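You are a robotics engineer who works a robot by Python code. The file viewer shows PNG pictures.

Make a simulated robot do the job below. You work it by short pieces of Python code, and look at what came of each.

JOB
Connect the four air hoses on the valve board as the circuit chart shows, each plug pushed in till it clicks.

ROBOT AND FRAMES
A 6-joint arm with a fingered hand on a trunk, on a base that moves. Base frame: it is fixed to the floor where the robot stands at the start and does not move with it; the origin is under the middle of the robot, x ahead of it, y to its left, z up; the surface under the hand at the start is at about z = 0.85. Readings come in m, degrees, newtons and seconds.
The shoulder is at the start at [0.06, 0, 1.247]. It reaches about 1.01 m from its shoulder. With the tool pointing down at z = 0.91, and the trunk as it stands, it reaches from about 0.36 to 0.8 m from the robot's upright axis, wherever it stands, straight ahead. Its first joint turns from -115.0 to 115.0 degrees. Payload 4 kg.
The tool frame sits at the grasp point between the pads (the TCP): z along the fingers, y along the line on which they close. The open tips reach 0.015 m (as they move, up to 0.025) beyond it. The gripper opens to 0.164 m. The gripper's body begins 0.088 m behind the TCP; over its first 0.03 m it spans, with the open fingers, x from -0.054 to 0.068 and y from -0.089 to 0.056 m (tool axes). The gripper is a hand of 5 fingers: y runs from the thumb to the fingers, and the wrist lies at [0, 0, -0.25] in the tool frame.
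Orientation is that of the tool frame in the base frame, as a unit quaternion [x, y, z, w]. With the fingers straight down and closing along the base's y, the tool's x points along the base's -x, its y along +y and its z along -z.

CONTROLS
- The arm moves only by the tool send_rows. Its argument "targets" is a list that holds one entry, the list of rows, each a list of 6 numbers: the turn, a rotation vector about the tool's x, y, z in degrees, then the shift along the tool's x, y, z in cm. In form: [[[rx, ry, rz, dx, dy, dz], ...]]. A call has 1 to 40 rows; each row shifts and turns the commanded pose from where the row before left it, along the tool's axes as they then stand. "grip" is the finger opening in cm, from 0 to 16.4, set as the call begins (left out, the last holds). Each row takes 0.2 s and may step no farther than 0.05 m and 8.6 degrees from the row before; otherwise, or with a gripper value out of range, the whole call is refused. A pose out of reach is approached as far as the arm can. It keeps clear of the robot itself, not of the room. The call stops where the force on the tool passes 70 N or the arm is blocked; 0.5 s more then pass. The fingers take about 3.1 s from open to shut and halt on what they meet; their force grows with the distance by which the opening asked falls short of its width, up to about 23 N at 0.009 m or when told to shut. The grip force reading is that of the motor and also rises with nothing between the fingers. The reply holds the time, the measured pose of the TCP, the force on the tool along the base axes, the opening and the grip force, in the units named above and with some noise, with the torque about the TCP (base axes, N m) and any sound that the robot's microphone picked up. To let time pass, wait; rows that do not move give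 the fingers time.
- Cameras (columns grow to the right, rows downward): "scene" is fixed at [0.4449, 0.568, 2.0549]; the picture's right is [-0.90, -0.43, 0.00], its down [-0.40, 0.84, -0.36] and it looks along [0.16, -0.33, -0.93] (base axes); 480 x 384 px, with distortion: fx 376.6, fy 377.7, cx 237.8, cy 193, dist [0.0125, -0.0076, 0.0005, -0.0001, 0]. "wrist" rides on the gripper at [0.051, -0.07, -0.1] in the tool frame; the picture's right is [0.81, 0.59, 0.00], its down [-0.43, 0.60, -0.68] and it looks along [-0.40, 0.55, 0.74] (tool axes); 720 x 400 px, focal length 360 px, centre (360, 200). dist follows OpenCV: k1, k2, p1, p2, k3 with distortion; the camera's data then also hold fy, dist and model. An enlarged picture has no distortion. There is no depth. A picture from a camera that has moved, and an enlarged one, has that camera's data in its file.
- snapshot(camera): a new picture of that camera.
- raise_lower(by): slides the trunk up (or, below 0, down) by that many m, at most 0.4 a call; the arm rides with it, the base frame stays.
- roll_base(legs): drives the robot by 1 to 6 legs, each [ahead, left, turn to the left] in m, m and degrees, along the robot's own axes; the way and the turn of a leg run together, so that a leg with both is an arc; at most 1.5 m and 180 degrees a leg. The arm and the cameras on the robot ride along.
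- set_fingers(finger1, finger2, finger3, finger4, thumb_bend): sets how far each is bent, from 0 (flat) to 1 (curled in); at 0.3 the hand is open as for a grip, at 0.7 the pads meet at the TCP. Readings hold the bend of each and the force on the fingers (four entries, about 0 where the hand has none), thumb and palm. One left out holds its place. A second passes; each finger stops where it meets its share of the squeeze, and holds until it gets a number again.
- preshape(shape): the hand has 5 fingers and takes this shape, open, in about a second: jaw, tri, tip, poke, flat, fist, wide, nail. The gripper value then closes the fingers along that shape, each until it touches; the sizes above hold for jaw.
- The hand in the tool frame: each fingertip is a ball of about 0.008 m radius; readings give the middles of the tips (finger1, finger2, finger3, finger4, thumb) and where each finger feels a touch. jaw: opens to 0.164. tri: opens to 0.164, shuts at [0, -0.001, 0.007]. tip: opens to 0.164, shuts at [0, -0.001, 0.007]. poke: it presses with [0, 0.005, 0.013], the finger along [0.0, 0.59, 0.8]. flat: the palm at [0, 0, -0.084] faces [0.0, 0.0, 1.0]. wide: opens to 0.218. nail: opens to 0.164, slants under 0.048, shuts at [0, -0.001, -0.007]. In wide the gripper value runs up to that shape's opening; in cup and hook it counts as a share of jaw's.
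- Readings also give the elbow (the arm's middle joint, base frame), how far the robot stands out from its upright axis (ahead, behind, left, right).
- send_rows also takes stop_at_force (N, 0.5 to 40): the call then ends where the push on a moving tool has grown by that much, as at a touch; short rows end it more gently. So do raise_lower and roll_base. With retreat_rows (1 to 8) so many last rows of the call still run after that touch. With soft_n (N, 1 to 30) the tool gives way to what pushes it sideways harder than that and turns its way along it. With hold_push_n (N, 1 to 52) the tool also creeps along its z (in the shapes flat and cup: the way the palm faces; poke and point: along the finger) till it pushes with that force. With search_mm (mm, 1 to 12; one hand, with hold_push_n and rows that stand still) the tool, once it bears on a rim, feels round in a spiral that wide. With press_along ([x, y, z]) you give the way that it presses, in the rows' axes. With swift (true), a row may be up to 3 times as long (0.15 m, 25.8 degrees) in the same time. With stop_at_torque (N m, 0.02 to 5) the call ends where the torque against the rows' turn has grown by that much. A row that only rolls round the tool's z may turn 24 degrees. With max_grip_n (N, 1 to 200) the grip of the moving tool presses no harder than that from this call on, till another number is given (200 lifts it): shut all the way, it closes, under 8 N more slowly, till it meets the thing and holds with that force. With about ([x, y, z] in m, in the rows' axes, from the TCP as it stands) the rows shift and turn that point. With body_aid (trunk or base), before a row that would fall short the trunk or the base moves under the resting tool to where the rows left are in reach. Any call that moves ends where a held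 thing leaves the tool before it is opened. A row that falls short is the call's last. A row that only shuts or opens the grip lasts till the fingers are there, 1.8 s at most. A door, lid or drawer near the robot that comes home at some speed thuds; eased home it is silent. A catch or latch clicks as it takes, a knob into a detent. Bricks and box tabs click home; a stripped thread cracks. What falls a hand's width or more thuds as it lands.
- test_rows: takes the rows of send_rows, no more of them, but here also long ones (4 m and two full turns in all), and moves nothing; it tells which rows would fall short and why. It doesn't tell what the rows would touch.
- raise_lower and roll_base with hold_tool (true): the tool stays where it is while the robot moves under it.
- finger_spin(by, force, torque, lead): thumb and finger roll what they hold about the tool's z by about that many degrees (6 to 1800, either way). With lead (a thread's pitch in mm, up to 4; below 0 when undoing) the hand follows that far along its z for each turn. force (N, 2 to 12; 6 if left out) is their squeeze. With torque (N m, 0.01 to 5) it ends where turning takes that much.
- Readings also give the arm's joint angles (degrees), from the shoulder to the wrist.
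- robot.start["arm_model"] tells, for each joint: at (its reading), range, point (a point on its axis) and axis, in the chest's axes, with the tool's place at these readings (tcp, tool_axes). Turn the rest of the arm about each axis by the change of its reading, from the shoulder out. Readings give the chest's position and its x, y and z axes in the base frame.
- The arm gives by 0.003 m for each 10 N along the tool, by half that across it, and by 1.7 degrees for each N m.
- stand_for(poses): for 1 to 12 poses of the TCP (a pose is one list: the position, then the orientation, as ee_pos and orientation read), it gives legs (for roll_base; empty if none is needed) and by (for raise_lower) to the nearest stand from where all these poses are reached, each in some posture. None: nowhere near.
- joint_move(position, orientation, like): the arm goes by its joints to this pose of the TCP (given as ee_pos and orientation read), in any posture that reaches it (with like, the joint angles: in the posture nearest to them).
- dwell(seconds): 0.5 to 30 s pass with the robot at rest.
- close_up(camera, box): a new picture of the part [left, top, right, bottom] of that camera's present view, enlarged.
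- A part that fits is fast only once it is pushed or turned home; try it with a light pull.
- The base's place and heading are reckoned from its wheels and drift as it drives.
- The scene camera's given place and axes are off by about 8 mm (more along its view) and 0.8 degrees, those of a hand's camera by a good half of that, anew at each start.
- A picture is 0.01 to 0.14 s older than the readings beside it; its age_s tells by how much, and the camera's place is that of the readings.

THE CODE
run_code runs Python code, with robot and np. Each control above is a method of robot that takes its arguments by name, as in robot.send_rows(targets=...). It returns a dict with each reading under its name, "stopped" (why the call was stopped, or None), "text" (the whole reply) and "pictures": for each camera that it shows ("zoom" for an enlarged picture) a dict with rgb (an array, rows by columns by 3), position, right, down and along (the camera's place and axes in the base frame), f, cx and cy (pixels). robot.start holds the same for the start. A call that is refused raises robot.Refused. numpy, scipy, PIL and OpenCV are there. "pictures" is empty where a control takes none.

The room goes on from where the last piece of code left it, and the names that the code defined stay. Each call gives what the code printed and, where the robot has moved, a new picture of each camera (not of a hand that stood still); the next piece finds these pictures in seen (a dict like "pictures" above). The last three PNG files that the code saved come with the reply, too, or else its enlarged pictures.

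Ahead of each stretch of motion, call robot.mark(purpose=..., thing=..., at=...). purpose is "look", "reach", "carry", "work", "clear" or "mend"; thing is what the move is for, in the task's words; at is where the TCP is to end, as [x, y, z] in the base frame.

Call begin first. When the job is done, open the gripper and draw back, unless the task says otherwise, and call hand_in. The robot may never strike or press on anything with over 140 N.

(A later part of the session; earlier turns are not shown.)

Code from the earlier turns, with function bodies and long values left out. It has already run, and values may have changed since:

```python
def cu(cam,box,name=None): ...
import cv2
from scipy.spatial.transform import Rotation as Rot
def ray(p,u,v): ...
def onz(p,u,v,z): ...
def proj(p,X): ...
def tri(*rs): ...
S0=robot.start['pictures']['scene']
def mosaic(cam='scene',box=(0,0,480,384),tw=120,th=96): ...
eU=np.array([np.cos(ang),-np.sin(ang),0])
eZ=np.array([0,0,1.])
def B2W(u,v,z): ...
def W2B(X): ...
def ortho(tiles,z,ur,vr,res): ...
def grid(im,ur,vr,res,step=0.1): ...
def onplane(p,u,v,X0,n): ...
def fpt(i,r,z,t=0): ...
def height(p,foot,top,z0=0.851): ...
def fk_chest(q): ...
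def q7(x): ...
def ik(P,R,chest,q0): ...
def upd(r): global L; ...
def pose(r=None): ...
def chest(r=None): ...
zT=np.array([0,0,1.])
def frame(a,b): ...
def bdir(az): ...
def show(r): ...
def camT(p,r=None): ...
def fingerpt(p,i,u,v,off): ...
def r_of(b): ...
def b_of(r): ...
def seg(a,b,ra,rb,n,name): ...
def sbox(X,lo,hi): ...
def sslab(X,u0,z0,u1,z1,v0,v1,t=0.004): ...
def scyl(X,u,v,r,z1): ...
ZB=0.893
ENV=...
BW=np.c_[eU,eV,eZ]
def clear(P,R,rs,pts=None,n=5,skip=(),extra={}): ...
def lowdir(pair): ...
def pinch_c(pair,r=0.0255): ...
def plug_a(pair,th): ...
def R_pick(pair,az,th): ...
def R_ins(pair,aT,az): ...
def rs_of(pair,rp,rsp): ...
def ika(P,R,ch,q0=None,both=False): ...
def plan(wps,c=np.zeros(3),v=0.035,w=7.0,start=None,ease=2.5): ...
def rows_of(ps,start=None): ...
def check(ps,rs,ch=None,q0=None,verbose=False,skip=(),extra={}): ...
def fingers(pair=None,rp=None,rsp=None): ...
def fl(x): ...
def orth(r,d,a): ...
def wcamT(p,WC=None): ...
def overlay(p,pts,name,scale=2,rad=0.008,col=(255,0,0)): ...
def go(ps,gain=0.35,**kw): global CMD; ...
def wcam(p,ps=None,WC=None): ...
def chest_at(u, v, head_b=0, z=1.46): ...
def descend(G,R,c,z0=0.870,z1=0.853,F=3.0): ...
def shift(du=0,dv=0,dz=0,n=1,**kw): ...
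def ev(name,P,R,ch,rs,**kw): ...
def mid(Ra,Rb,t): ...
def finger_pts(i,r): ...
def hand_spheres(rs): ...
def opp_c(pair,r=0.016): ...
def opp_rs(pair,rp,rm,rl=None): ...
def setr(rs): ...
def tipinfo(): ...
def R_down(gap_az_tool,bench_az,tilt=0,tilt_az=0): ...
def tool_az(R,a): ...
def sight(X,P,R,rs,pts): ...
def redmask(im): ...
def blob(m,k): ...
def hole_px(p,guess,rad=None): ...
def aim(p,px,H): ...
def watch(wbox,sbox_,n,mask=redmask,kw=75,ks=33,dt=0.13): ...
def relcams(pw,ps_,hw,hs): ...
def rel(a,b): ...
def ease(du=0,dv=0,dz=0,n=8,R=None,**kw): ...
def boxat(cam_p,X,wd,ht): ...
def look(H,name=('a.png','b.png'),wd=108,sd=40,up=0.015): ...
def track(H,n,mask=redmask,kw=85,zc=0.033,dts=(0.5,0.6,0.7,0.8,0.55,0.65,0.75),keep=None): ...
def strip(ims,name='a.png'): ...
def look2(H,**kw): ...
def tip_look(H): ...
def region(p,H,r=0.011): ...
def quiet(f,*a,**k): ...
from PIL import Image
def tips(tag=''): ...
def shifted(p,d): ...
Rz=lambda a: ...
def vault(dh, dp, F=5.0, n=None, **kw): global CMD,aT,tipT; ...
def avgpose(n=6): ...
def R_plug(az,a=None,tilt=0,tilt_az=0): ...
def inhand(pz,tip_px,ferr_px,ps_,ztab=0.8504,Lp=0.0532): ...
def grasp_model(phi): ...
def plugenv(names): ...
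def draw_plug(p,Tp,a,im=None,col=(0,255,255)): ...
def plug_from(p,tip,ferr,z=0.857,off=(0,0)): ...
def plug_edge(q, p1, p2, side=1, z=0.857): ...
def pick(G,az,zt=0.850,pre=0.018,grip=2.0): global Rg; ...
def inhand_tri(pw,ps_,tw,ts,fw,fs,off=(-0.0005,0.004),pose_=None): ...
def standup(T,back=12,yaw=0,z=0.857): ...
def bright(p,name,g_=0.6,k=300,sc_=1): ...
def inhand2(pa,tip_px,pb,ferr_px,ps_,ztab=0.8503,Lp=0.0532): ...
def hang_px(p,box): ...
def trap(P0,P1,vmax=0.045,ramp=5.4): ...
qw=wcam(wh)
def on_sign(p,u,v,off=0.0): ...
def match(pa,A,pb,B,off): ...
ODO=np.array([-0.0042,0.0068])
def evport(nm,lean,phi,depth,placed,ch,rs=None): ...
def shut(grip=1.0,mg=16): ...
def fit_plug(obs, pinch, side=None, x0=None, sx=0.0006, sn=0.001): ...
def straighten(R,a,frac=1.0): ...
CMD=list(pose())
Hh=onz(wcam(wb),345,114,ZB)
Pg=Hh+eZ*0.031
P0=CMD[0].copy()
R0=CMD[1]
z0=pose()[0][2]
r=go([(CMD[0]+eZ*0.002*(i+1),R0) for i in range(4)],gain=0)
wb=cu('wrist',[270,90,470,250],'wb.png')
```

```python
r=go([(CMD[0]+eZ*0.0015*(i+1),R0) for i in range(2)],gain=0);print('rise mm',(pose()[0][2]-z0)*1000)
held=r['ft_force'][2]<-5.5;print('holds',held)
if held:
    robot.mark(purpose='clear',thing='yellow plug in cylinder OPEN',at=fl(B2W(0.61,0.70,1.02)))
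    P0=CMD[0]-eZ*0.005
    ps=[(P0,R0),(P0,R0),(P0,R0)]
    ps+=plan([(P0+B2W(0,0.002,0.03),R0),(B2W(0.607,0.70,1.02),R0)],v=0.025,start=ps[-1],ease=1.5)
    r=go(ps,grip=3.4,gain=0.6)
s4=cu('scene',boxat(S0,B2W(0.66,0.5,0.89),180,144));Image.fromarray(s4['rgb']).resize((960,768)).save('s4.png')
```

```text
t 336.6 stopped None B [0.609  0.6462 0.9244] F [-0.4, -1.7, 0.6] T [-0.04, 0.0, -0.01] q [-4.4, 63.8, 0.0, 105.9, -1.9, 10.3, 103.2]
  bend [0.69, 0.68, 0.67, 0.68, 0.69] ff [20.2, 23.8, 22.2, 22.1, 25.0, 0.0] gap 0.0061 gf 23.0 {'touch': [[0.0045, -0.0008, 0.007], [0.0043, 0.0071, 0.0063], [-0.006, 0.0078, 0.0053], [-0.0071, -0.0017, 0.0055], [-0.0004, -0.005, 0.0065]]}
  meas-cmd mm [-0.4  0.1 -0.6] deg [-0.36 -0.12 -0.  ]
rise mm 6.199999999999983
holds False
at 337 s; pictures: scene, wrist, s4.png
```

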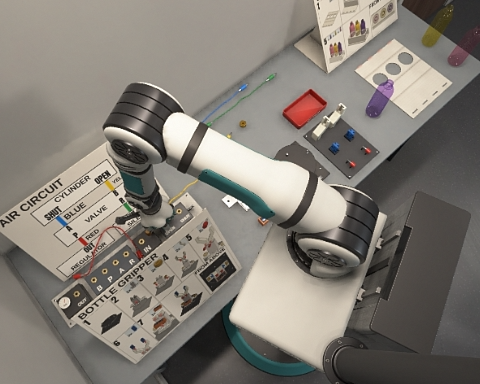

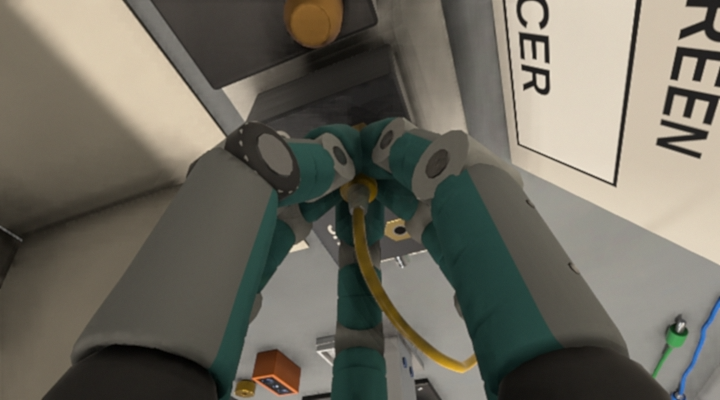

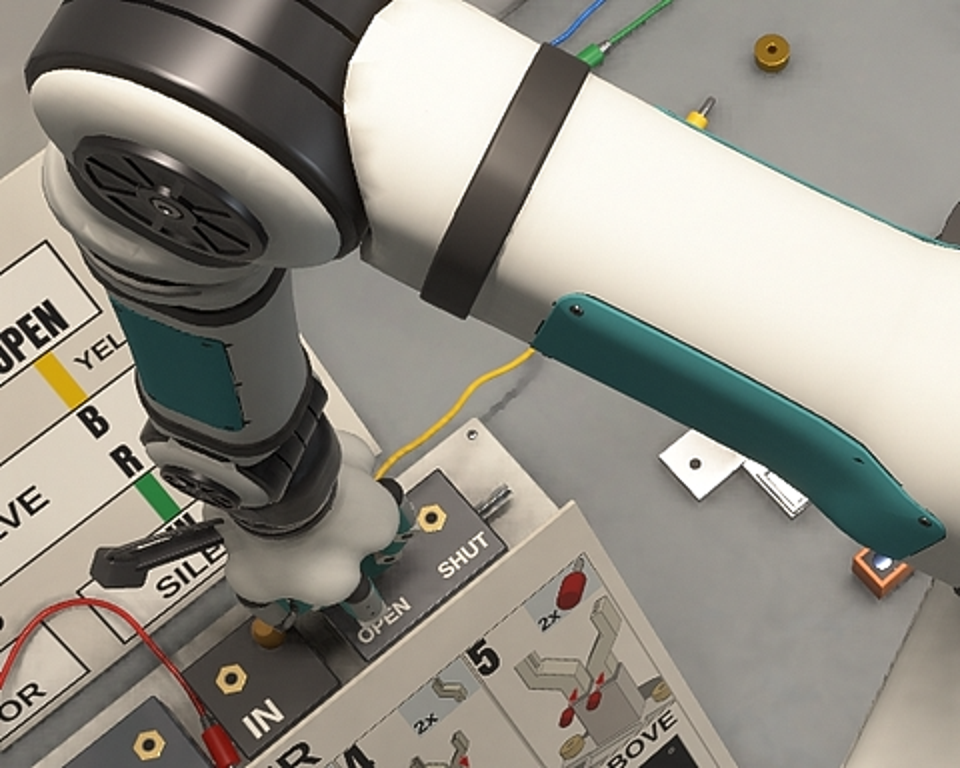

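```python
robot.mark(purpose='work',thing='yellow plug: push it home in cylinder OPEN',at=fl(CMD[0]-eZ*0.009))
def brief(r): print('  t',r['t'],'z',round(pose()[0][2],4),'cmd',round(CMD[0][2],4),'F',r['ft_force'],'heard',r.get('heard'),r['stopped'])
r=quiet(go,[(CMD[0]-eZ*0.002*(i+1),R0) for i in range(5)],gain=0);brief(r)
for i in range(7):
    if r['ft_force'][2]>30 or r.get('heard')=='click': break
    r=quiet(go,[(CMD[0]-eZ*0.0015,R0),(CMD[0]-eZ*0.003,R0)],gain=0);brief(r)
tips()
wb=cu('wrist',[270,90,470,250],'wb.png')
```

```text
t 338.1 z 0.9187 cmd 0.915 F [-1.3, -1.7, 9.1] heard None None
  t 339.0 z 0.9165 cmd 0.912 F [-3.6, -1.5, 11.5] heard None None
  t 339.8 z 0.9161 cmd 0.909 F [-2.3, -1.5, 18.8] heard None None
  t 340.4 z 0.9159 cmd 0.906 F [-2.1, 1.3, 26.3] heard None None
  t 341.1 z 0.9157 cmd 0.903 F [-3.9, -0.9, 30.6] heard None None
  r [ 9.  11.6 14.3 12.   8.8] az [ 102.   40.  -34. -109.  179.] z [6.  6.8 6.3 6.1 5.9]
    pair [0.619  0.6394 0.909 ] [0.6049 0.6325 0.9095] sep 15.7
    touch 0 [-3.1 -2.1 -1.1] tool [-3.5  1.2  1.1]
    touch 1 [-4.2  1.7  0.9] tool [-3.6 -2.7 -0.9]
    touch 2 [0.9 3.9 0.8] tool [ 1.9 -3.5 -0.8]
    touch 3 [ 4.3 -0.6  0.4] tool [ 4.   1.7 -0.4]
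    touch 4 [ 1.7 -4.7  0.7] tool [ 0.4  5.  -0.7]
at 341 s; pictures: scene, wrist, wb.png
```

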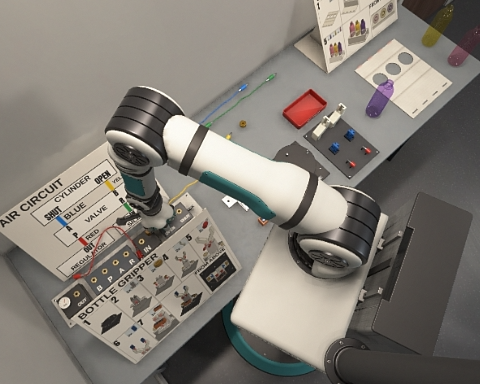

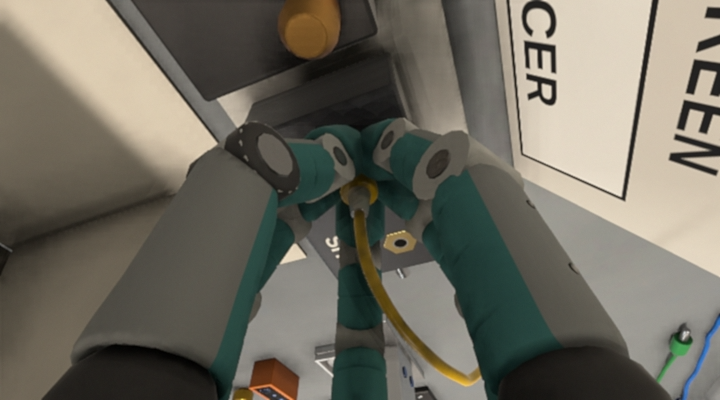

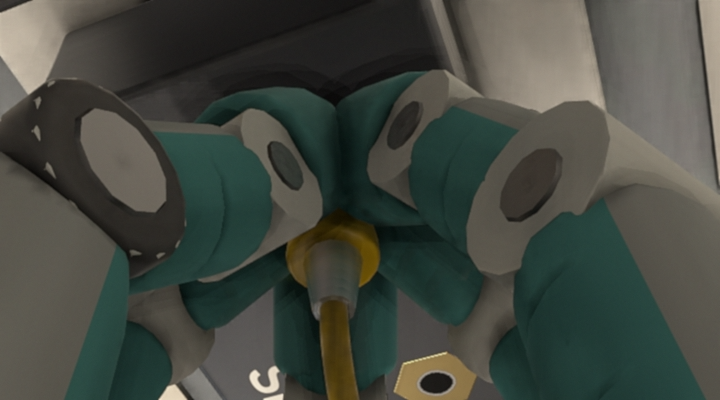

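```python
robot.mark(purpose='work',thing='yellow plug in cylinder OPEN: light pull to check it',at=fl(CMD[0]+eZ*0.018))
r=quiet(go,[(CMD[0]+eZ*0.0035*(i+1),R0) for i in range(4)],gain=0);brief(r)
for i in range(5):
    if r['ft_force'][2]<-7.5 or pose()[0][2]>0.9195: break
    r=quiet(go,[(CMD[0]+eZ*0.0015,R0)],gain=0);brief(r)
```

```text
t 342.2 z 0.9169 cmd 0.917 F [2.1, 1.0, -0.2] heard None None
  t 342.6 z 0.917 cmd 0.9185 F [0.9, 2.3, -0.5] heard None None
  t 343.0 z 0.9167 cmd 0.92 F [2.2, 2.3, -3.1] heard None None
  t 343.4 z 0.918 cmd 0.9215 F [3.1, 1.0, -4.2] heard None None
  t 344.2 z 0.9241 cmd 0.923 F [0.8, -1.5, 0.0] heard None None
at 344 s; pictures: scene, wrist
```

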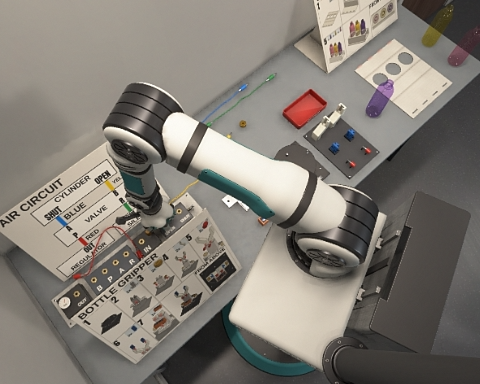

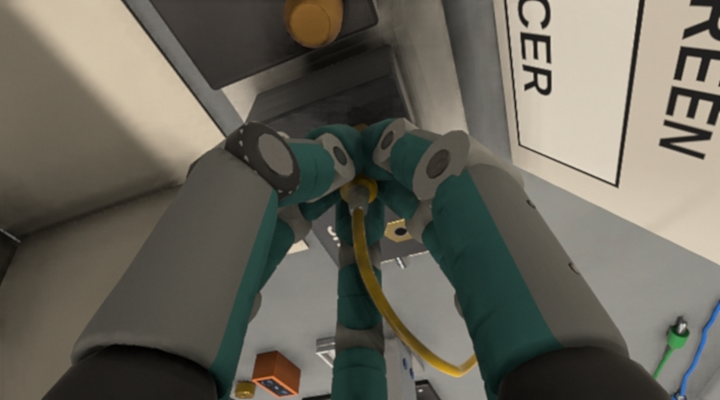

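```python
robot.mark(purpose='work',thing='yellow plug: lift it clear and press it home again in cylinder OPEN',at=fl(CMD[0]-eZ*0.007))
r=quiet(go,[(CMD[0]+eZ*d,R0) for d in (0.003,0.008,0.013,0.016)],gain=0);brief(r)
wb=cu('wrist',[300,90,426,160]);bright(wb,'wb.png',0.6,330)
r=quiet(go,[(CMD[0]-eZ*0.002*(i+1),R0) for i in range(7)],gain=0,stop_at_force=6);brief(r)
if not r['stopped'] or pose()[0][2]<0.93:
    for i in range(9):
        r=quiet(go,[(CMD[0]-eZ*0.0015,R0),(CMD[0]-eZ*0.003,R0)],gain=0);brief(r)
        if r['ft_force'][2]>22: break
```

```text
t 345.3 z 0.9381 cmd 0.939 F [-0.6, -0.1, -0.3] heard pop None
  t 347.1 z 0.9259 cmd 0.925 F [-0.6, 1.0, 3.5] heard None None
  t 348.0 z 0.9233 cmd 0.922 F [0.2, -0.3, 3.7] heard None None
  t 348.6 z 0.922 cmd 0.919 F [-0.4, -0.5, 8.8] heard None None
  t 349.3 z 0.9193 cmd 0.916 F [0.4, -0.4, 8.6] heard None None
  t 349.8 z 0.9171 cmd 0.913 F [-1.1, -1.6, 8.6] heard snap None
  t 350.5 z 0.9162 cmd 0.91 F [-0.4, -0.1, 13.0] heard None None
  t 351.1 z 0.9159 cmd 0.907 F [-2.3, 0.2, 20.9] heard None None
  t 351.6 z 0.9145 cmd 0.904 F [-2.5, 0.2, 30.2] heard None None
at 352 s; pictures: scene, wrist, wb.png
```

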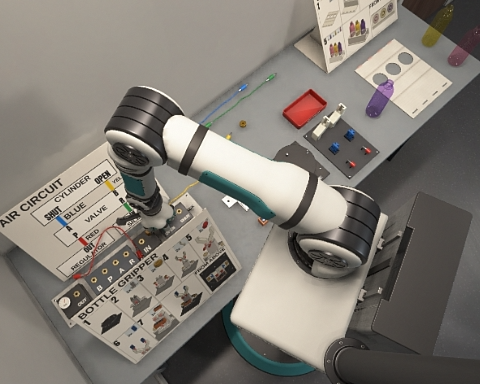

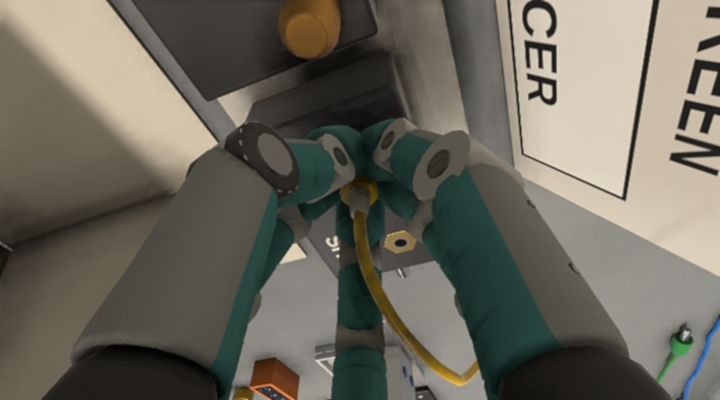

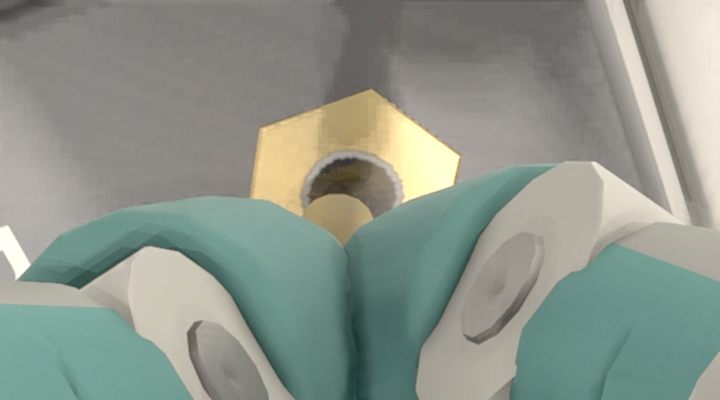

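```python
robot.mark(purpose='work',thing='yellow plug in cylinder OPEN: light pull to check it',at=fl(CMD[0]+eZ*0.018))
r=quiet(go,[(CMD[0]+eZ*0.0035*(i+1),R0) for i in range(4)],gain=0);brief(r)
for i in range(6):
    if r['ft_force'][2]<-7.0 or pose()[0][2]>0.9195: break
    r=quiet(go,[(CMD[0]+eZ*0.001,R0)]*3,gain=0);brief(r)
```

```text
t 352.6 z 0.9164 cmd 0.918 F [0.3, 0.9, -6.7] heard None None
  t 353.3 z 0.9169 cmd 0.919 F [0.2, 2.3, -9.4] heard None None
at 353 s; pictures: scene, wrist
```

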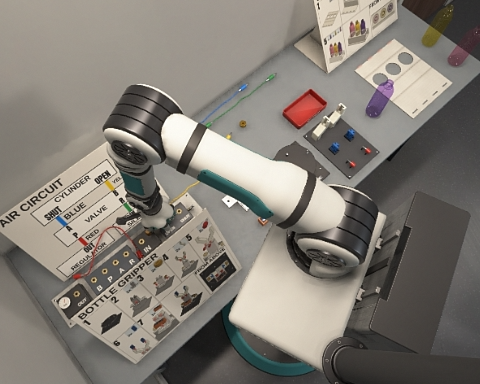

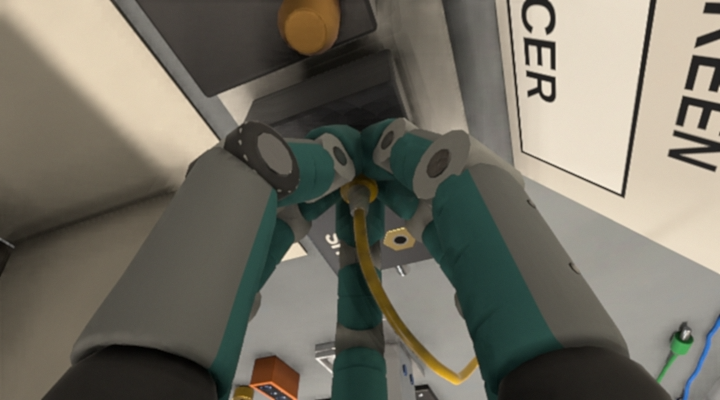

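```python
from scipy.interpolate import CubicSpline
hp=np.array([(0.649,0.933,0.872),(0.641,0.915,0.878),(0.652,0.894,0.886),(0.666,0.874,0.892),(0.68,0.856,0.899),(0.69,0.837,0.907),(0.699,0.818,0.911),(0.7036,0.803,0.912),(0.7056,0.784,0.909),(0.69,0.766,0.893),(0.649,0.757,0.868)])
def polyW(hp,n=200):
    s=np.r_[0,np.cumsum(np.linalg.norm(np.diff(hp,axis=0),axis=1))];ss=np.linspace(0,s[-1],n)
    return CubicSpline(s,hp)(ss)@BW.T,ss
HW,hs=polyW(hp)
OW=B2W(*ODO,0)
def hose_clear(P,R,rs,HW):
    C,Rd,N=hand_spheres(rs);X=P+C@R.T;D=np.linalg.norm(X[:,None]-HW[None],axis=2).min(1)-Rd-0.002;i=D.argmin();return round(D[i]*1000,1),N[i]
res=[]
for s0 in (0.05,0.06,0.07,0.08,0.09):
    i=np.searchsorted(hs,s0);Q=HW[i]
    for lean in (-60,-75,-90,-105,-120,-135):
        for sl in (20,30,40):
            for roll in (-15,0,15):
              for tw in (0,20,40):
                R=Rot.from_rotvec(bdir(lean)*np.radians(roll)).as_matrix()@R_pick('23',lean+180,sl)@Rot.from_rotvec(zT*np.radians(-tw)).as_matrix()
                P=Q-eZ*0.005-R@pinch_c('23',0.016)
                rs=[0.022]*5;cl=clear(P-OW,R,rs,n=1)[0];cl2=clear(P-OW,R,[0.012]*5,n=1)[0];hc=hose_clear(P,R,rs,HW)
                res.append((min(cl[0],cl2[0],hc[0]+3),s0,lean,sl,roll,tw,cl,hc))
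res.sort(key=lambda x:-x[0])
for x in res[:12]: print(x)
```

```text
(-1, 0.08, -60, 20, 15, 40, (-1, 'air', 'f2prox'), (np.float64(-2.7), 'f3prox'))
(-2, 0.08, -120, 20, 0, 40, (-2, 'air', 'f2mid'), (np.float64(-3.2), 'f2mid'))
(np.float64(-2.5999999999999996), 0.08, -120, 30, 0, 40, (-2, 'air', 'f2mid'), (np.float64(-5.6), 'f2mid'))
(np.float64(-3.0), 0.07, -105, 20, 0, 20, (-1, 'air', 'f1mid'), (np.float64(-6.0), 'f2mid'))
(-3, 0.08, -105, 30, 15, 0, (-3, 'blocks', 'f3mid'), (np.float64(-5.9), 'f2mid'))
(-3, 0.09, -90, 20, 15, 40, (-3, 'air', 'f2mid'), (np.float64(-2.6), 'f5tip'))
(-3, 0.09, -105, 20, 15, 40, (-3, 'air', 'f2tip'), (np.float64(-1.9), 'f5tip'))
(-3, 0.09, -120, 20, 15, 40, (-3, 'air', 'f2tip'), (np.float64(-2.4), 'f2tip'))
(-4, 0.06, -105, 20, 0, 20, (-4, 'blocks', 'f4tip'), (np.float64(-6.6), 'f2mid'))
(-4, 0.06, -120, 20, -15, 40, (-4, 'air', 'f2prox'), (np.float64(-5.0), 'f2mid'))
(-4, 0.07, -120, 20, 0, 40, (-4, 'blocks', 'f4tip'), (np.float64(-4.7), 'f2mid'))
(-4, 0.07, -120, 30, 0, 20, (-4, 'blocks', 'f3mid'), (np.float64(-5.8), 'f2tip'))
at 353 s; pictures: none, as the robot has not moved
```

```python
def mkclear(rs):
    C,Rd,N=hand_spheres(rs);return C,Rd,N
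SPH={r_:mkclear([r_]*5) for r_ in (0.011,0.020,0.024)}
def envd(X): 
    Xb=(X-OW)@BW;return np.min([ENV[k](Xb) for k in ('air','blocks','table','rib2','bsign')],axis=0)
HW2=HW[::2]
res=[]
for s0 in (0.07,0.085,0.10,0.11):
    i=np.searchsorted(hs,s0);Q=HW[i]
    for tilt in (15,22,29,36):
        for taz in (150,180,210):
            for paz_ in range(0,360,8):
                R=R_down(0,paz_,tilt,taz)
                for ro in (0.020,0.024):
                  for off in (-0.004,0,0.004):
                    P=Q+eU*off+R@np.array([0,0,0.006-0.007])
                    C,Rd,N=SPH[ro];X=P+C@R.T;e=(envd(X)-Rd).min()
                    if e<-0.002: continue
                    C2,Rd2,_=SPH[0.011];e=min(e,(envd(P+C2@R.T)-Rd2).min())
                    h=(np.linalg.norm(X[:,None]-HW2[None],axis=2).min(1)-Rd-0.002).min()
                    res.append((round(min(e,h+0.002)*1000,1),s0,tilt,taz,paz_,ro,off,round(e*1000,1),round(h*1000,1)))
res.sort(key=lambda x:-x[0])
for x in res[:25]: print(x)
```

```text
at 353 s; pictures: none, as the robot has not moved
```

```python
res=[]
for s0 in (0.055,0.07,0.085,0.10):
    i=np.searchsorted(hs,s0);Q=HW[i]
    for tilt in (8,15,22,29):
        for taz in (150,180,210):
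            for paz_ in range(0,72,8):
                R=R_down(0,paz_,tilt,taz)
                for off in (-0.008,-0.004,0,0.004):
                    P=Q+eU*off+R@np.array([0,0,0.004-0.007])
                    C,Rd,N=SPH[0.020];k=np.array([not n.startswith('cam') for n in N]);X=(P+C@R.T-OW)@BW
                    ea=(ENV['air'](X)-Rd)[k].min();eb=(ENV['blocks'](X)-Rd)[k].min()
                    res.append((round(min(ea,eb)*1000,1),s0,tilt,taz,paz_,off,round(ea*1000,1),round(eb*1000,1),tuple(W2B(Q))))
res.sort(key=lambda x:-x[0])
for x in res[:14]: print(x[:8],np.round(x[8],3))
```

```text
(np.float64(1.3), 0.085, 8, 180, 0, -0.008, np.float64(1.3), np.float64(1.4)) [0.675 0.863 0.896]
(np.float64(0.5), 0.085, 15, 210, 56, -0.008, np.float64(0.5), np.float64(1.1)) [0.675 0.863 0.896]
(np.float64(0.2), 0.085, 8, 150, 0, -0.008, np.float64(0.2), np.float64(2.1)) [0.675 0.863 0.896]
(np.float64(0.2), 0.085, 8, 210, 0, -0.008, np.float64(0.2), np.float64(2.1)) [0.675 0.863 0.896]
(np.float64(0.1), 0.085, 15, 150, 16, -0.008, np.float64(0.5), np.float64(0.1)) [0.675 0.863 0.896]
(np.float64(-0.0), 0.085, 15, 210, 64, -0.008, np.float64(1.6), np.float64(-0.0)) [0.675 0.863 0.896]
(np.float64(-0.0), 0.085, 22, 210, 48, -0.008, np.float64(1.1), np.float64(-0.0)) [0.675 0.863 0.896]
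(np.float64(-0.2), 0.085, 15, 150, 24, -0.008, np.float64(-0.2), np.float64(1.7)) [0.675 0.863 0.896]
(np.float64(-0.2), 0.085, 15, 180, 48, -0.008, np.float64(-0.2), np.float64(0.3)) [0.675 0.863 0.896]
(np.float64(-0.2), 0.085, 15, 210, 48, -0.008, np.float64(-0.2), np.float64(2.7)) [0.675 0.863 0.896]
(np.float64(-0.3), 0.085, 22, 150, 32, -0.008, np.float64(0.6), np.float64(-0.3)) [0.675 0.863 0.896]
(np.float64(-0.3), 0.085, 22, 180, 40, -0.008, np.float64(1.0), np.float64(-0.3)) [0.675 0.863 0.896]
(np.float64(-0.5), 0.085, 8, 150, 8, -0.008, np.float64(-0.5), np.float64(2.5)) [0.675 0.863 0.896]
(np.float64(-0.5), 0.085, 8, 180, 8, -0.008, np.float64(-0.5), np.float64(1.6)) [0.675 0.863 0.896]
at 353 s; pictures: none, as the robot has not moved
```

```python
Q=HW[np.searchsorted(hs,0.09)];Rh=R_down(0,36,19,180);print(W2B(Q))
Pq=Q-bdir(36)*0.0055+Rh@np.array([0,0,-0.006])
rs22=[0.022]*5
print(clear(Pq-OW,Rh,rs22,n=4),hose_clear(Pq,Rh,rs22,HW))
R0=CMD[1];P0=CMD[0]-eZ*0.003
robot.mark(purpose='clear',thing='yellow plug in cylinder OPEN',at=fl(B2W(0.607,0.69,1.0)))
ps=[(P0,R0)]*3
ps+=plan([(P0+B2W(0,0.003,0.035),R0),(B2W(0.607,0.69,1.0),R0)],v=0.022,start=ps[-1],ease=1.5)[:-1]
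ps2=plan([(B2W(0.625,0.80,1.0),mid(R0,Rh,0.7)),(Pq+B2W(-0.012,0,0.05),Rh)],v=0.025,w=8,start=ps[-1],ease=1.2)
check(ps+ps2,rs22)
r=go(ps,grip=3.4,gain=0)
robot.mark(purpose='mend',thing='red hose: lift it out from behind the board',at=fl(Pq))
r=go(ps2,grip=2.8,gain=0.6);tips()
wA=cu('wrist',[216,40,576,240],'wA.png');poseA=[CMD[0].copy(),CMD[1].copy()]
```

```text
[0.6781 0.8588 0.8978]
[(-4, 'air', 'f3tip'), (6, 'blocks', 'f5mid'), (32, 'rib2', 'cam'), (32, 'table', 'f1tip')] (np.float64(-0.4), 'f1tip')
23 rows; qmin [-26.  54.  87. -50.  10.  59.] qmax [ -4.  68. 110.  -0.  20. 105.] maxstep [2. 3. 4. 5. 2. 5.] end [-26.  68.  87. -50.  18.  59.] 
    [(7, 'blocks', 'f5tip', 0), (11, 'cone', 'f5tip', 0), (15, 'rib2', 'cam', 19), (21, 'bsign', 'cam', 18), (35, 'air', 'f3tip', 22)]
t 355.4 stopped None B [0.608  0.6785 0.992 ] F [0.7, -0.3, -0.1] T [0.03, 0.06, 0.02] q [-8.1, 54.1, 0.0, 109.9, -1.1, 16.1, 106.1]
  bend [0.62, 0.62, 0.61, 0.62, 0.62] ff [0.0, 0.1, 0.0, 0.0, 0.1, 0.0] gap 0.034 gf 0.1 {}
  meas-cmd mm [ 0.5 -2.7 -2.1] deg [-0.36 -0.12  0.11]
t 358.8 stopped None B [0.6581 0.8545 0.9539] F [-0.3, 0.9, 0.6] T [0.04, 0.02, 0.0] q [-25.7, 67.8, 0.0, 87.7, -51.1, 17.8, 59.6]
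  bend [0.63, 0.63, 0.63, 0.63, 0.63] ff [0.0, 0.0, 0.1, 0.1, 0.0, 0.0] gap 0.0282 gf 0.1 {}
  meas-cmd mm [-1.6 -1.   0.5] deg [ 0.   -0.02  0.21]
  r [21.9 22.2 22.1 22.4 21.8] az [ 108.   37.  -36. -107.  180.] z [7.4 6.9 7.6 7.3 5.9]
    pair [0.6665 0.8758 0.9495] [0.6814 0.8545 0.9539] sep 26.4
at 359 s; pictures: scene, wrist, wA.png
```

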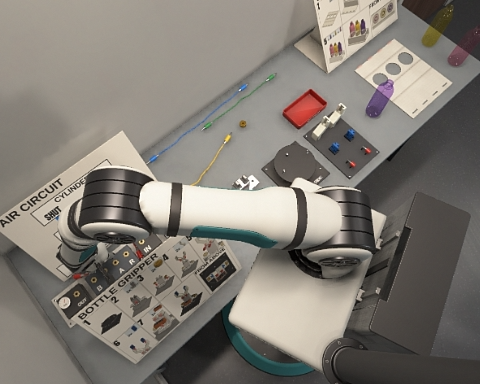

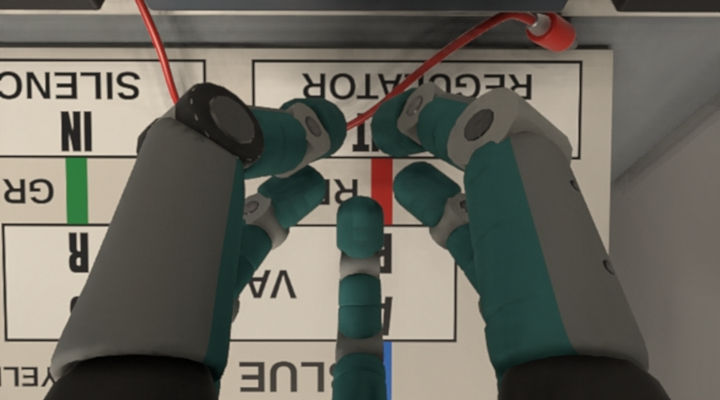

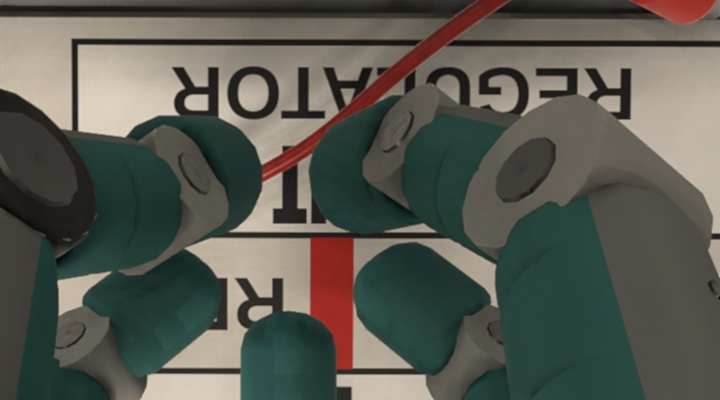

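```python
wf=wcam(seen['wrist']);qA=wcam(wA)
def signres(X):
    b=W2B(X-OW);return round(float(ENV['air'](b[None])[0])*1000,1), np.round((b[0]-0.676)*0.869-(b[2]-0.853)*0.494,4)
for a,(p,b) in [((469,151),(qA,(74,40))),((505,215),(wf,(204.5,60.5)))]:
    X,e=tri(ray(qw,*a),ray(p,*b));print('sign pt',W2B(X),e,signres(X))
s7=cu('scene',boxat(S0,B2W(0.64,0.83,0.89),100,80))
for (p,b),a in [((qA,(74,40)),(524,231)),((wf,(204.5,60.5)),(589,181)),((wf,(581,62)),(73,583))]:
    X,e=tri(ray(shifted(s7,ODO),a[0]/2,a[1]/2),ray(p,*b));print('sign pt (scene)',W2B(X),e,signres(X))
Bs=np.array([(228,566),(262,558),(280,540),(297,490),(314,420),(327,350),(350,275),(380,210),(410,165),(450,125)])/2
A=[(533,19),(512,16),(490,24),(465,38),(440,56),(415,74),(390,95),(368,112),(348,126)]
match(wf,A,s7,Bs,ODO)
print('two wrist views');match(wf,A[3:],qw,[(315,3),(400,30),(480,70),(550,110),(600,147)],(0,0))
im=seen['wrist']['rgb'].copy()
for X in HW[::3]:
    u,v=proj(wf,X);cv2.circle(im,(int(u),int(v)),1,(0,255,255),-1)
Image.fromarray(im).save('a.png')
```

```text
sign pt [0.6811 0.7965 0.8619] [0.0001, 0.0001] (-0.4, np.float64(0.0036))
sign pt [0.6806 0.7708 0.8628] [0.0004, 0.0004] (-1.2, np.float64(0.0028))
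sign pt (scene) [0.6783 0.7975 0.8651] [0.0001, 0.0001] (0.4, np.float64(-0.0004))
sign pt (scene) [0.6783 0.7714 0.8651] [0.0005, 0.0005] (0.3, np.float64(-0.0003))
sign pt (scene) [0.6798 0.9739 0.8641] [0.0002, 0.0002] (-1.5, np.float64(0.0015))
(533, 19) [117. 282.] [0.6441 0.9292 0.8793] 0.0
(512, 16) [136. 274.] [0.637  0.9157 0.8877] 0.0
(490, 24) [143. 262.] [0.6404 0.908  0.8878] 0.0001
(465, 38) [148. 246.] [0.6467 0.8993 0.8883] 0.0001
(440, 56) [153. 226.] [0.6542 0.8897 0.8906] 0.0
(415, 74) [158. 206.] [0.6621 0.8797 0.893 ] 0.0
(390, 95) [162. 183.] [0.6711 0.8687 0.8972] 0.0
(368, 112) [167. 164.] [0.6775 0.8585 0.9019] 0.0
(348, 126) [172. 146.] [0.6834 0.8487 0.9057] 0.0
two wrist views
(465, 38) [315.   3.] [0.6559 0.8872 0.8939] 0.0159
(440, 56) [315.   3.] [0.6606 0.8824 0.8924] 0.0099
(415, 74) [315.   3.] [0.6646 0.8771 0.893 ] 0.0033
(390, 95) [344.  12.] [0.6708 0.8687 0.8975] 0.0
(368, 112) [393.  28.] [0.6784 0.8585 0.9011] 0.0
(348, 126) [436.  48.] [0.6841 0.8487 0.905 ] 0.0
at 359 s; pictures: a.png
```

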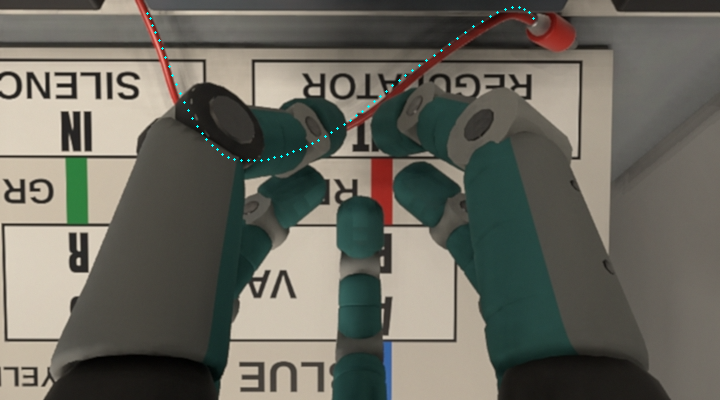

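```python
hp=np.array([(0.6441,0.9292,0.8793),(0.637,0.9157,0.886),(0.6467,0.8993,0.8883),(0.6621,0.8797,0.893),(0.671,0.8687,0.8973),(0.678,0.8585,0.9015),(0.684,0.8487,0.9053),(0.691,0.835,0.91),(0.699,0.818,0.914),(0.7036,0.803,0.915),(0.7056,0.784,0.911),(0.69,0.766,0.893),(0.649,0.757,0.868)])
HW,hs=polyW(hp);C,Rd,N=hand_spheres(rs22);C2,Rd2,_=SPH[0.011]
def score(x,verbose=False):
    P=B2W(*x[:3]);R=R_down(0,x[3],x[4],x[5])
    X=P+C@R.T;Xb=(X-OW)@BW
    ea=(ENV['air'](Xb)-Rd).min()+0.001;eb=min((ENV['blocks'](Xb)-Rd).min(),(ENV['blocks']((P+C2@R.T-OW)@BW)-Rd2).min());er=(ENV['rib2'](Xb)-Rd).min()-0.01
    h=min((np.linalg.norm((X+B2W(-0.25*d,0,d))[:,None]-HW[None],axis=2).min(1)-Rd-0.002).min() for d in (0,0.004,0.008))
    T=(HW-P)@R;rr=np.hypot(T[:,0],T[:,1]);k=rr<0.013
    if not k.any(): return -1
    dep=0.007-T[k,2]
    if verbose: print('air',round(ea*1e3,1),'blk',round(eb*1e3,1),'rib',round(er*1e3,1),'hose',round(h*1e3,1),'depth',np.round(dep[[0,-1]]*1e3,1),'rmin',round(rr.min()*1e3,1),'s',hs[rr.argmin()])
    return min(ea,eb,er,h+0.001,dep.mean()-0.000,0.009-rr.min())
from scipy.optimize import differential_evolution
o=differential_evolution(lambda x:-score(x),[(0.655,0.68),(0.85,0.88),(0.89,0.91),(10,60),(5,30),(140,220)],seed=1,maxiter=40,popsize=12,polish=False)
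xq=o.x;print(np.round(xq,4),-o.fun);score(xq,True)
```

```text
[  0.6639   0.8663   0.9007  41.322   12.9802 186.1425] 0.0017413907650963942
air 1.7 blk 1.9 rib 24.9 hose 0.8 depth [-0.2  4. ] rmin 6.2 s 0.07424588069613708
at 359 s; pictures: none, as the robot has not moved
```

```python
Pq=B2W(*xq[:3]);Rh=R_down(0,*xq[3:])
ps=plan([(Pq+B2W(-0.006,0,0.025),Rh),(Pq+B2W(-0.0025,0,0.010),Rh)],v=0.010,w=3,ease=1.5)
r=go(ps,gain=0.5);tips()
wB=cu('wrist',[216,60,504,260]);im=wB['rgb'].copy();q=wcam(wB)
for X in HW[::2]:
    u,v=proj(q,X);cv2.circle(im,(int(u),int(v)),1,(0,255,255),-1)
Image.fromarray(im).save('a.png')
```

```text
t 360.5 stopped None B [0.6616 0.8661 0.9113] F [-0.9, 0.2, -0.1] T [-0.02, 0.01, 0.01] q [-24.1, 75.0, 0.0, 78.1, -27.8, 18.5, 30.8]
  bend [0.63, 0.63, 0.63, 0.63, 0.63] ff [0.1, 0.0, 0.0, 0.0, 0.1, 0.1] gap 0.0282 gf 0.0 {}
  meas-cmd mm [ 0.2 -0.2  0.6] deg [-0.07 -0.35 -0.29]
  r [21.9 22.2 22.1 22.4 21.8] az [ 108.   37.  -36. -107.  180.] z [7.4 6.9 7.6 7.3 5.9]
    pair [0.6677 0.8879 0.9061] [0.6848 0.868  0.909 ] sep 26.4
at 360 s; pictures: scene, wrist, a.png
```

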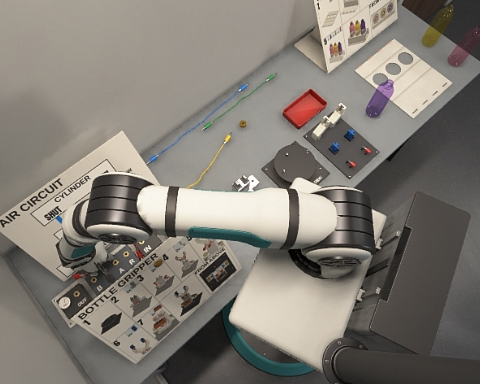

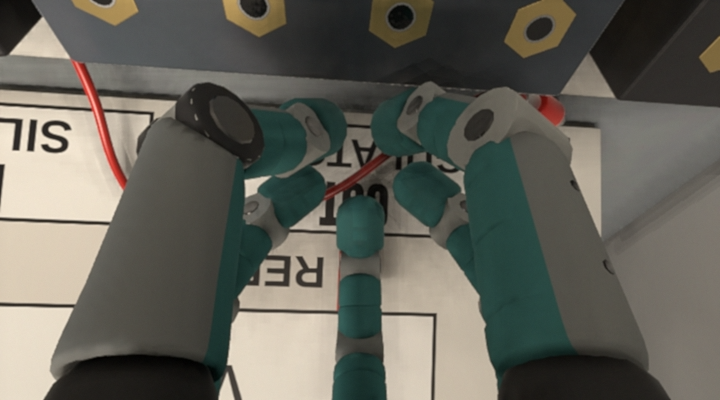

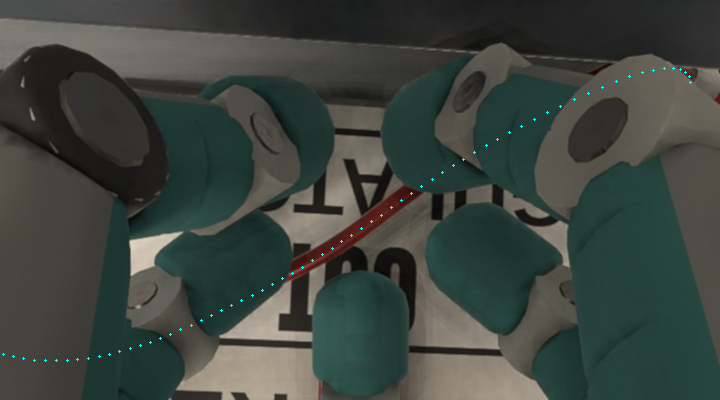

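```python
ps=plan([(Pq+B2W(0,0,-0.0015),Rh)],v=0.0025,ease=0)
r=go(ps,gain=0,stop_at_force=2.0);tips()
wB=cu('wrist',[216,60,504,260]);im=wB['rgb'].copy();q=wcam(wB)
for X in HW[::2]:
    u,v=proj(q,X);cv2.circle(im,(int(u),int(v)),1,(0,255,255),-1)
Image.fromarray(im).save('a.png')
r=go([tuple(CMD)]*2,gain=0,grip=0,max_grip_n=12);tips()
wB=cu('wrist',[216,60,504,260],'b.png')
```

```text
t 362.1 stopped stopped in row 5: the force on the tool changed by as much as was asked; the commanded pose now lies on the row's line, as far along as the tool got B [0.662  0.867  0.9016] F [0.9, 0.3, 0.4] T [0.01, 0.02, 0.01] q [-23.9, 76.5, 0.0, 76.5, -26.4, 18.6, 29.0]
  bend [0.64, 0.63, 0.63, 0.63, 0.63] ff [0.7, 0.0, 0.0, 0.1, 0.1, 0.0] gap 0.0282 gf 0.0 {'touch': [[0.034, -0.0138, 0.0032], None, None, None, None]}
  meas-cmd mm [-1.4  0.7 -0.2] deg [-0.    0.12  0.17]
  r [21.7 22.2 22.1 22.4 21.8] az [ 108.   37.  -36. -107.  180.] z [6.2 6.9 7.6 7.3 5.9]
    pair [0.6679 0.8889 0.8964] [0.6851 0.8691 0.8991] sep 26.4
    touch 0 [-14.4   5.4  -0.1] tool [13.4 -7.  -3. ]
t 363.8 stopped None B [0.662  0.867  0.9015] F [-0.6, 0.0, 0.0] T [0.0, 0.02, 0.01] q [-23.9, 76.5, 0.0, 76.5, -26.5, 18.6, 29.1]
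  bend [0.64, 0.66, 0.64, 0.64, 0.7] ff [0.0, 0.0, 0.0, 0.1, 0.1, 0.1] gap 0.0 gf 11.6 {}
  meas-cmd mm [-1.4  0.7 -0.3] deg [0.11 0.1  0.18]
  r [10.4  7.3 12.5 11.2  7.4] az [ 103.   29.  -28. -107. -179.] z [11.5 11.4 12.3 11.5 10.7]
    pair [0.6668 0.8742 0.8911] [0.6766 0.8703 0.8923] sep 10.5
at 364 s; pictures: scene, wrist, a.png, b.png
```

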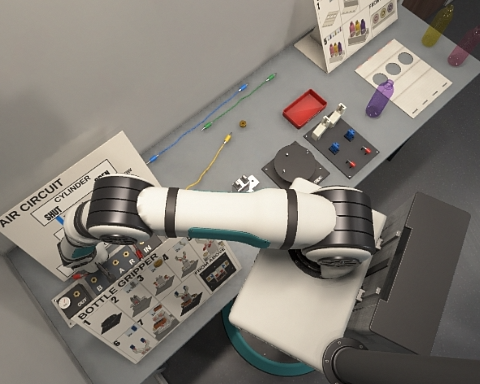

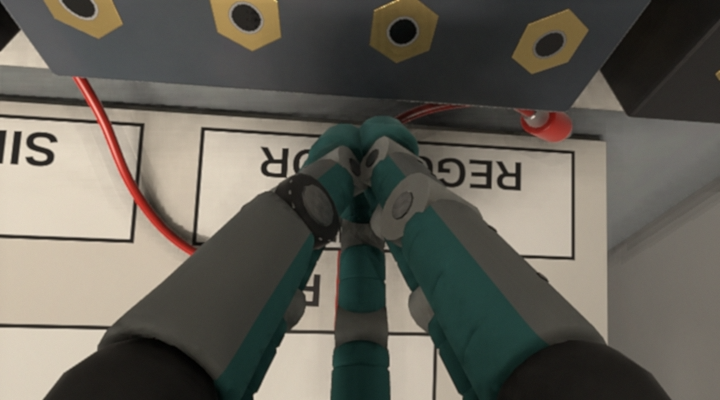

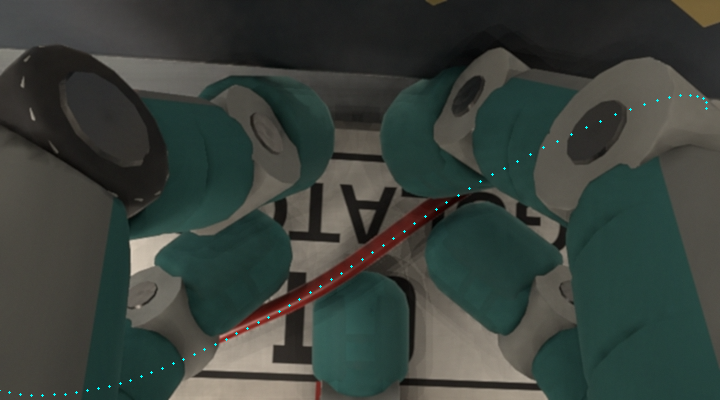

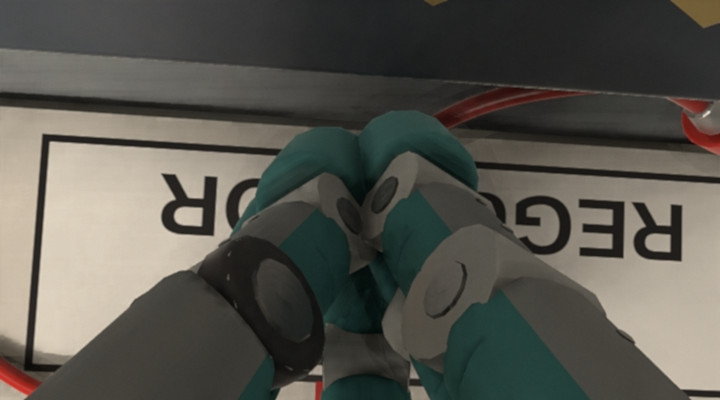

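```python
robot.mark(purpose='mend',thing='red hose: lift it out from behind the board',at=fl(CMD[0]+B2W(-0.006,0,0.03)))
r=go(plan([(CMD[0]+B2W(-0.006,0.002,0.03),CMD[1])],v=0.008,ease=1.5),gain=0.5);tips()
wB=cu('wrist',[180,0,612,300],'b.png')
```

```text
t 365.5 stopped None B [0.659  0.8694 0.9326] F [-0.4, -0.4, -0.2] T [0.0, 0.0, -0.01] q [-24.5, 71.9, 0.0, 80.6, -26.0, 19.2, 29.0]
  bend [0.65, 0.67, 0.65, 0.64, 0.7] ff [0.0, 0.0, 0.0, 0.0, 0.1, 0.1] gap 0.0 gf 11.7 {}
  meas-cmd mm [1.7 1.2 0.8] deg [0.11 0.1  0.18]
  r [10.7  5.9  9.3 10.4  6.2] az [ 105.   48.  -28. -114.  176.] z [12.1 10.1 11.5 12.5  8.9]
    pair [0.6612 0.8756 0.9229] [0.6703 0.8719 0.9234] sep 9.8
at 365 s; pictures: scene, wrist, b.png
```

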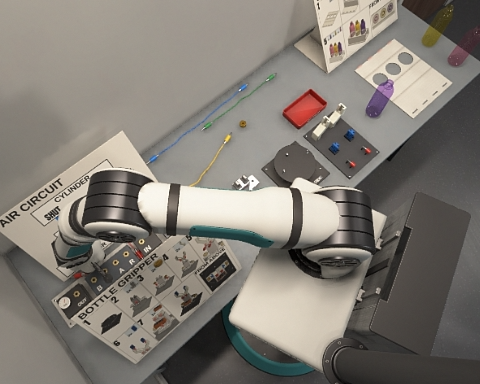

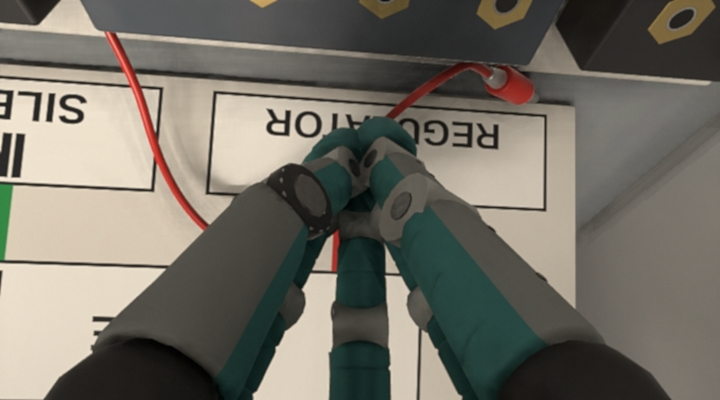

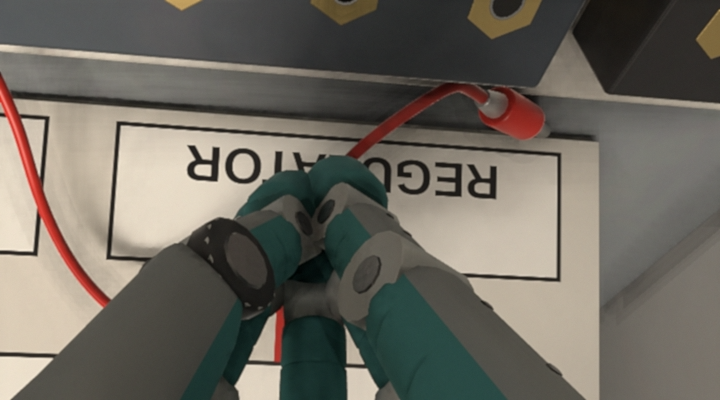

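```python
p=robot.snapshot(camera='wrist')['pictures']['wrist'];im=p['rgb'].copy();q=wcam(p)
for X in HW[::3]:
    u,v=proj(q,X);cv2.circle(im,(int(u),int(v)),1,(0,255,255),-1)
Image.fromarray(im).save('a.png')
s4=cu('scene',boxat(S0,B2W(0.64,0.85,0.92),100,80));Image.fromarray(s4['rgb']).resize((960,768)).save('s4.png')
```

```text
at 365 s; pictures: a.png, s4.png
```

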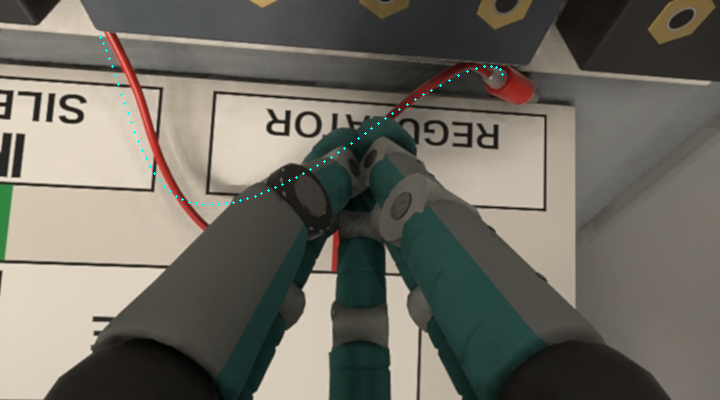

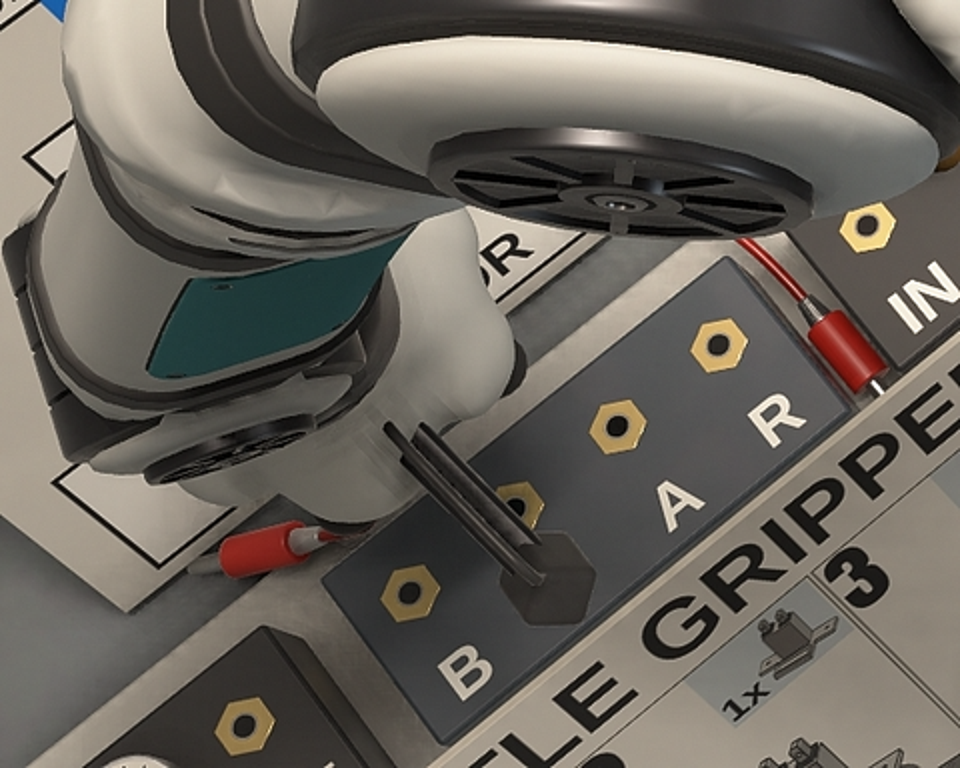

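```python
rs10=[0.010]*5
Rv=R_down(0,-5)
ps=plan([(B2W(0.657,0.905,0.985),mid(CMD[1],Rv,0.5)),(B2W(0.653,0.918,1.02),Rv),(B2W(0.650,0.915,1.055),Rv)],v=0.012,w=4,ease=2)
check(ps,rs10)
r=go(ps,gain=0.5);tips()
wB=cu('wrist',[216,0,504,160],'b.png')
s4=cu('scene',boxat(S0,B2W(0.64,0.85,0.93),100,80));Image.fromarray(s4['rgb']).resize((960,768)).save('s4.png')
```

```text
17 rows; qmin [-26.  63.  69. -26.  19.  29.] qmax [-24.  72.  81.   0.  44.  52.] maxstep [0. 2. 1. 3. 2. 2.] end [-25.  63.  73.   0.  44.  52.] 
    [(30, 'rib2', 'cam', 0), (31, 'blocks', 'f1tip', 0), (35, 'air', 'f3prox', 0), (50, 'bsign', 'cam', 6), (68, 'table', 'f5tip', 0)]
t 369.1 stopped None B [0.6489 0.9148 1.0557] F [-0.4, -0.2, -1.0] T [0.01, -0.04, 0.0] q [-24.4, 62.8, 0.0, 73.7, 0.2, 43.6, 51.4]
  bend [0.65, 0.67, 0.65, 0.64, 0.7] ff [0.0, 0.0, 0.1, 0.0, 0.0, 0.0] gap 0.0 gf 12.2 {}
  meas-cmd mm [-1.1 -0.2  0.7] deg [-0.12  0.23 -0.12]
  r [10.7  5.9  9.3 10.4  5.3] az [ 105.   48.  -28. -114. -177.] z [12.1 10.1 11.5 12.5  9.4]
    pair [0.6531 0.9188 1.0456] [0.6566 0.9098 1.0442] sep 9.8
at 369 s; pictures: scene, wrist, b.png, s4.png
```

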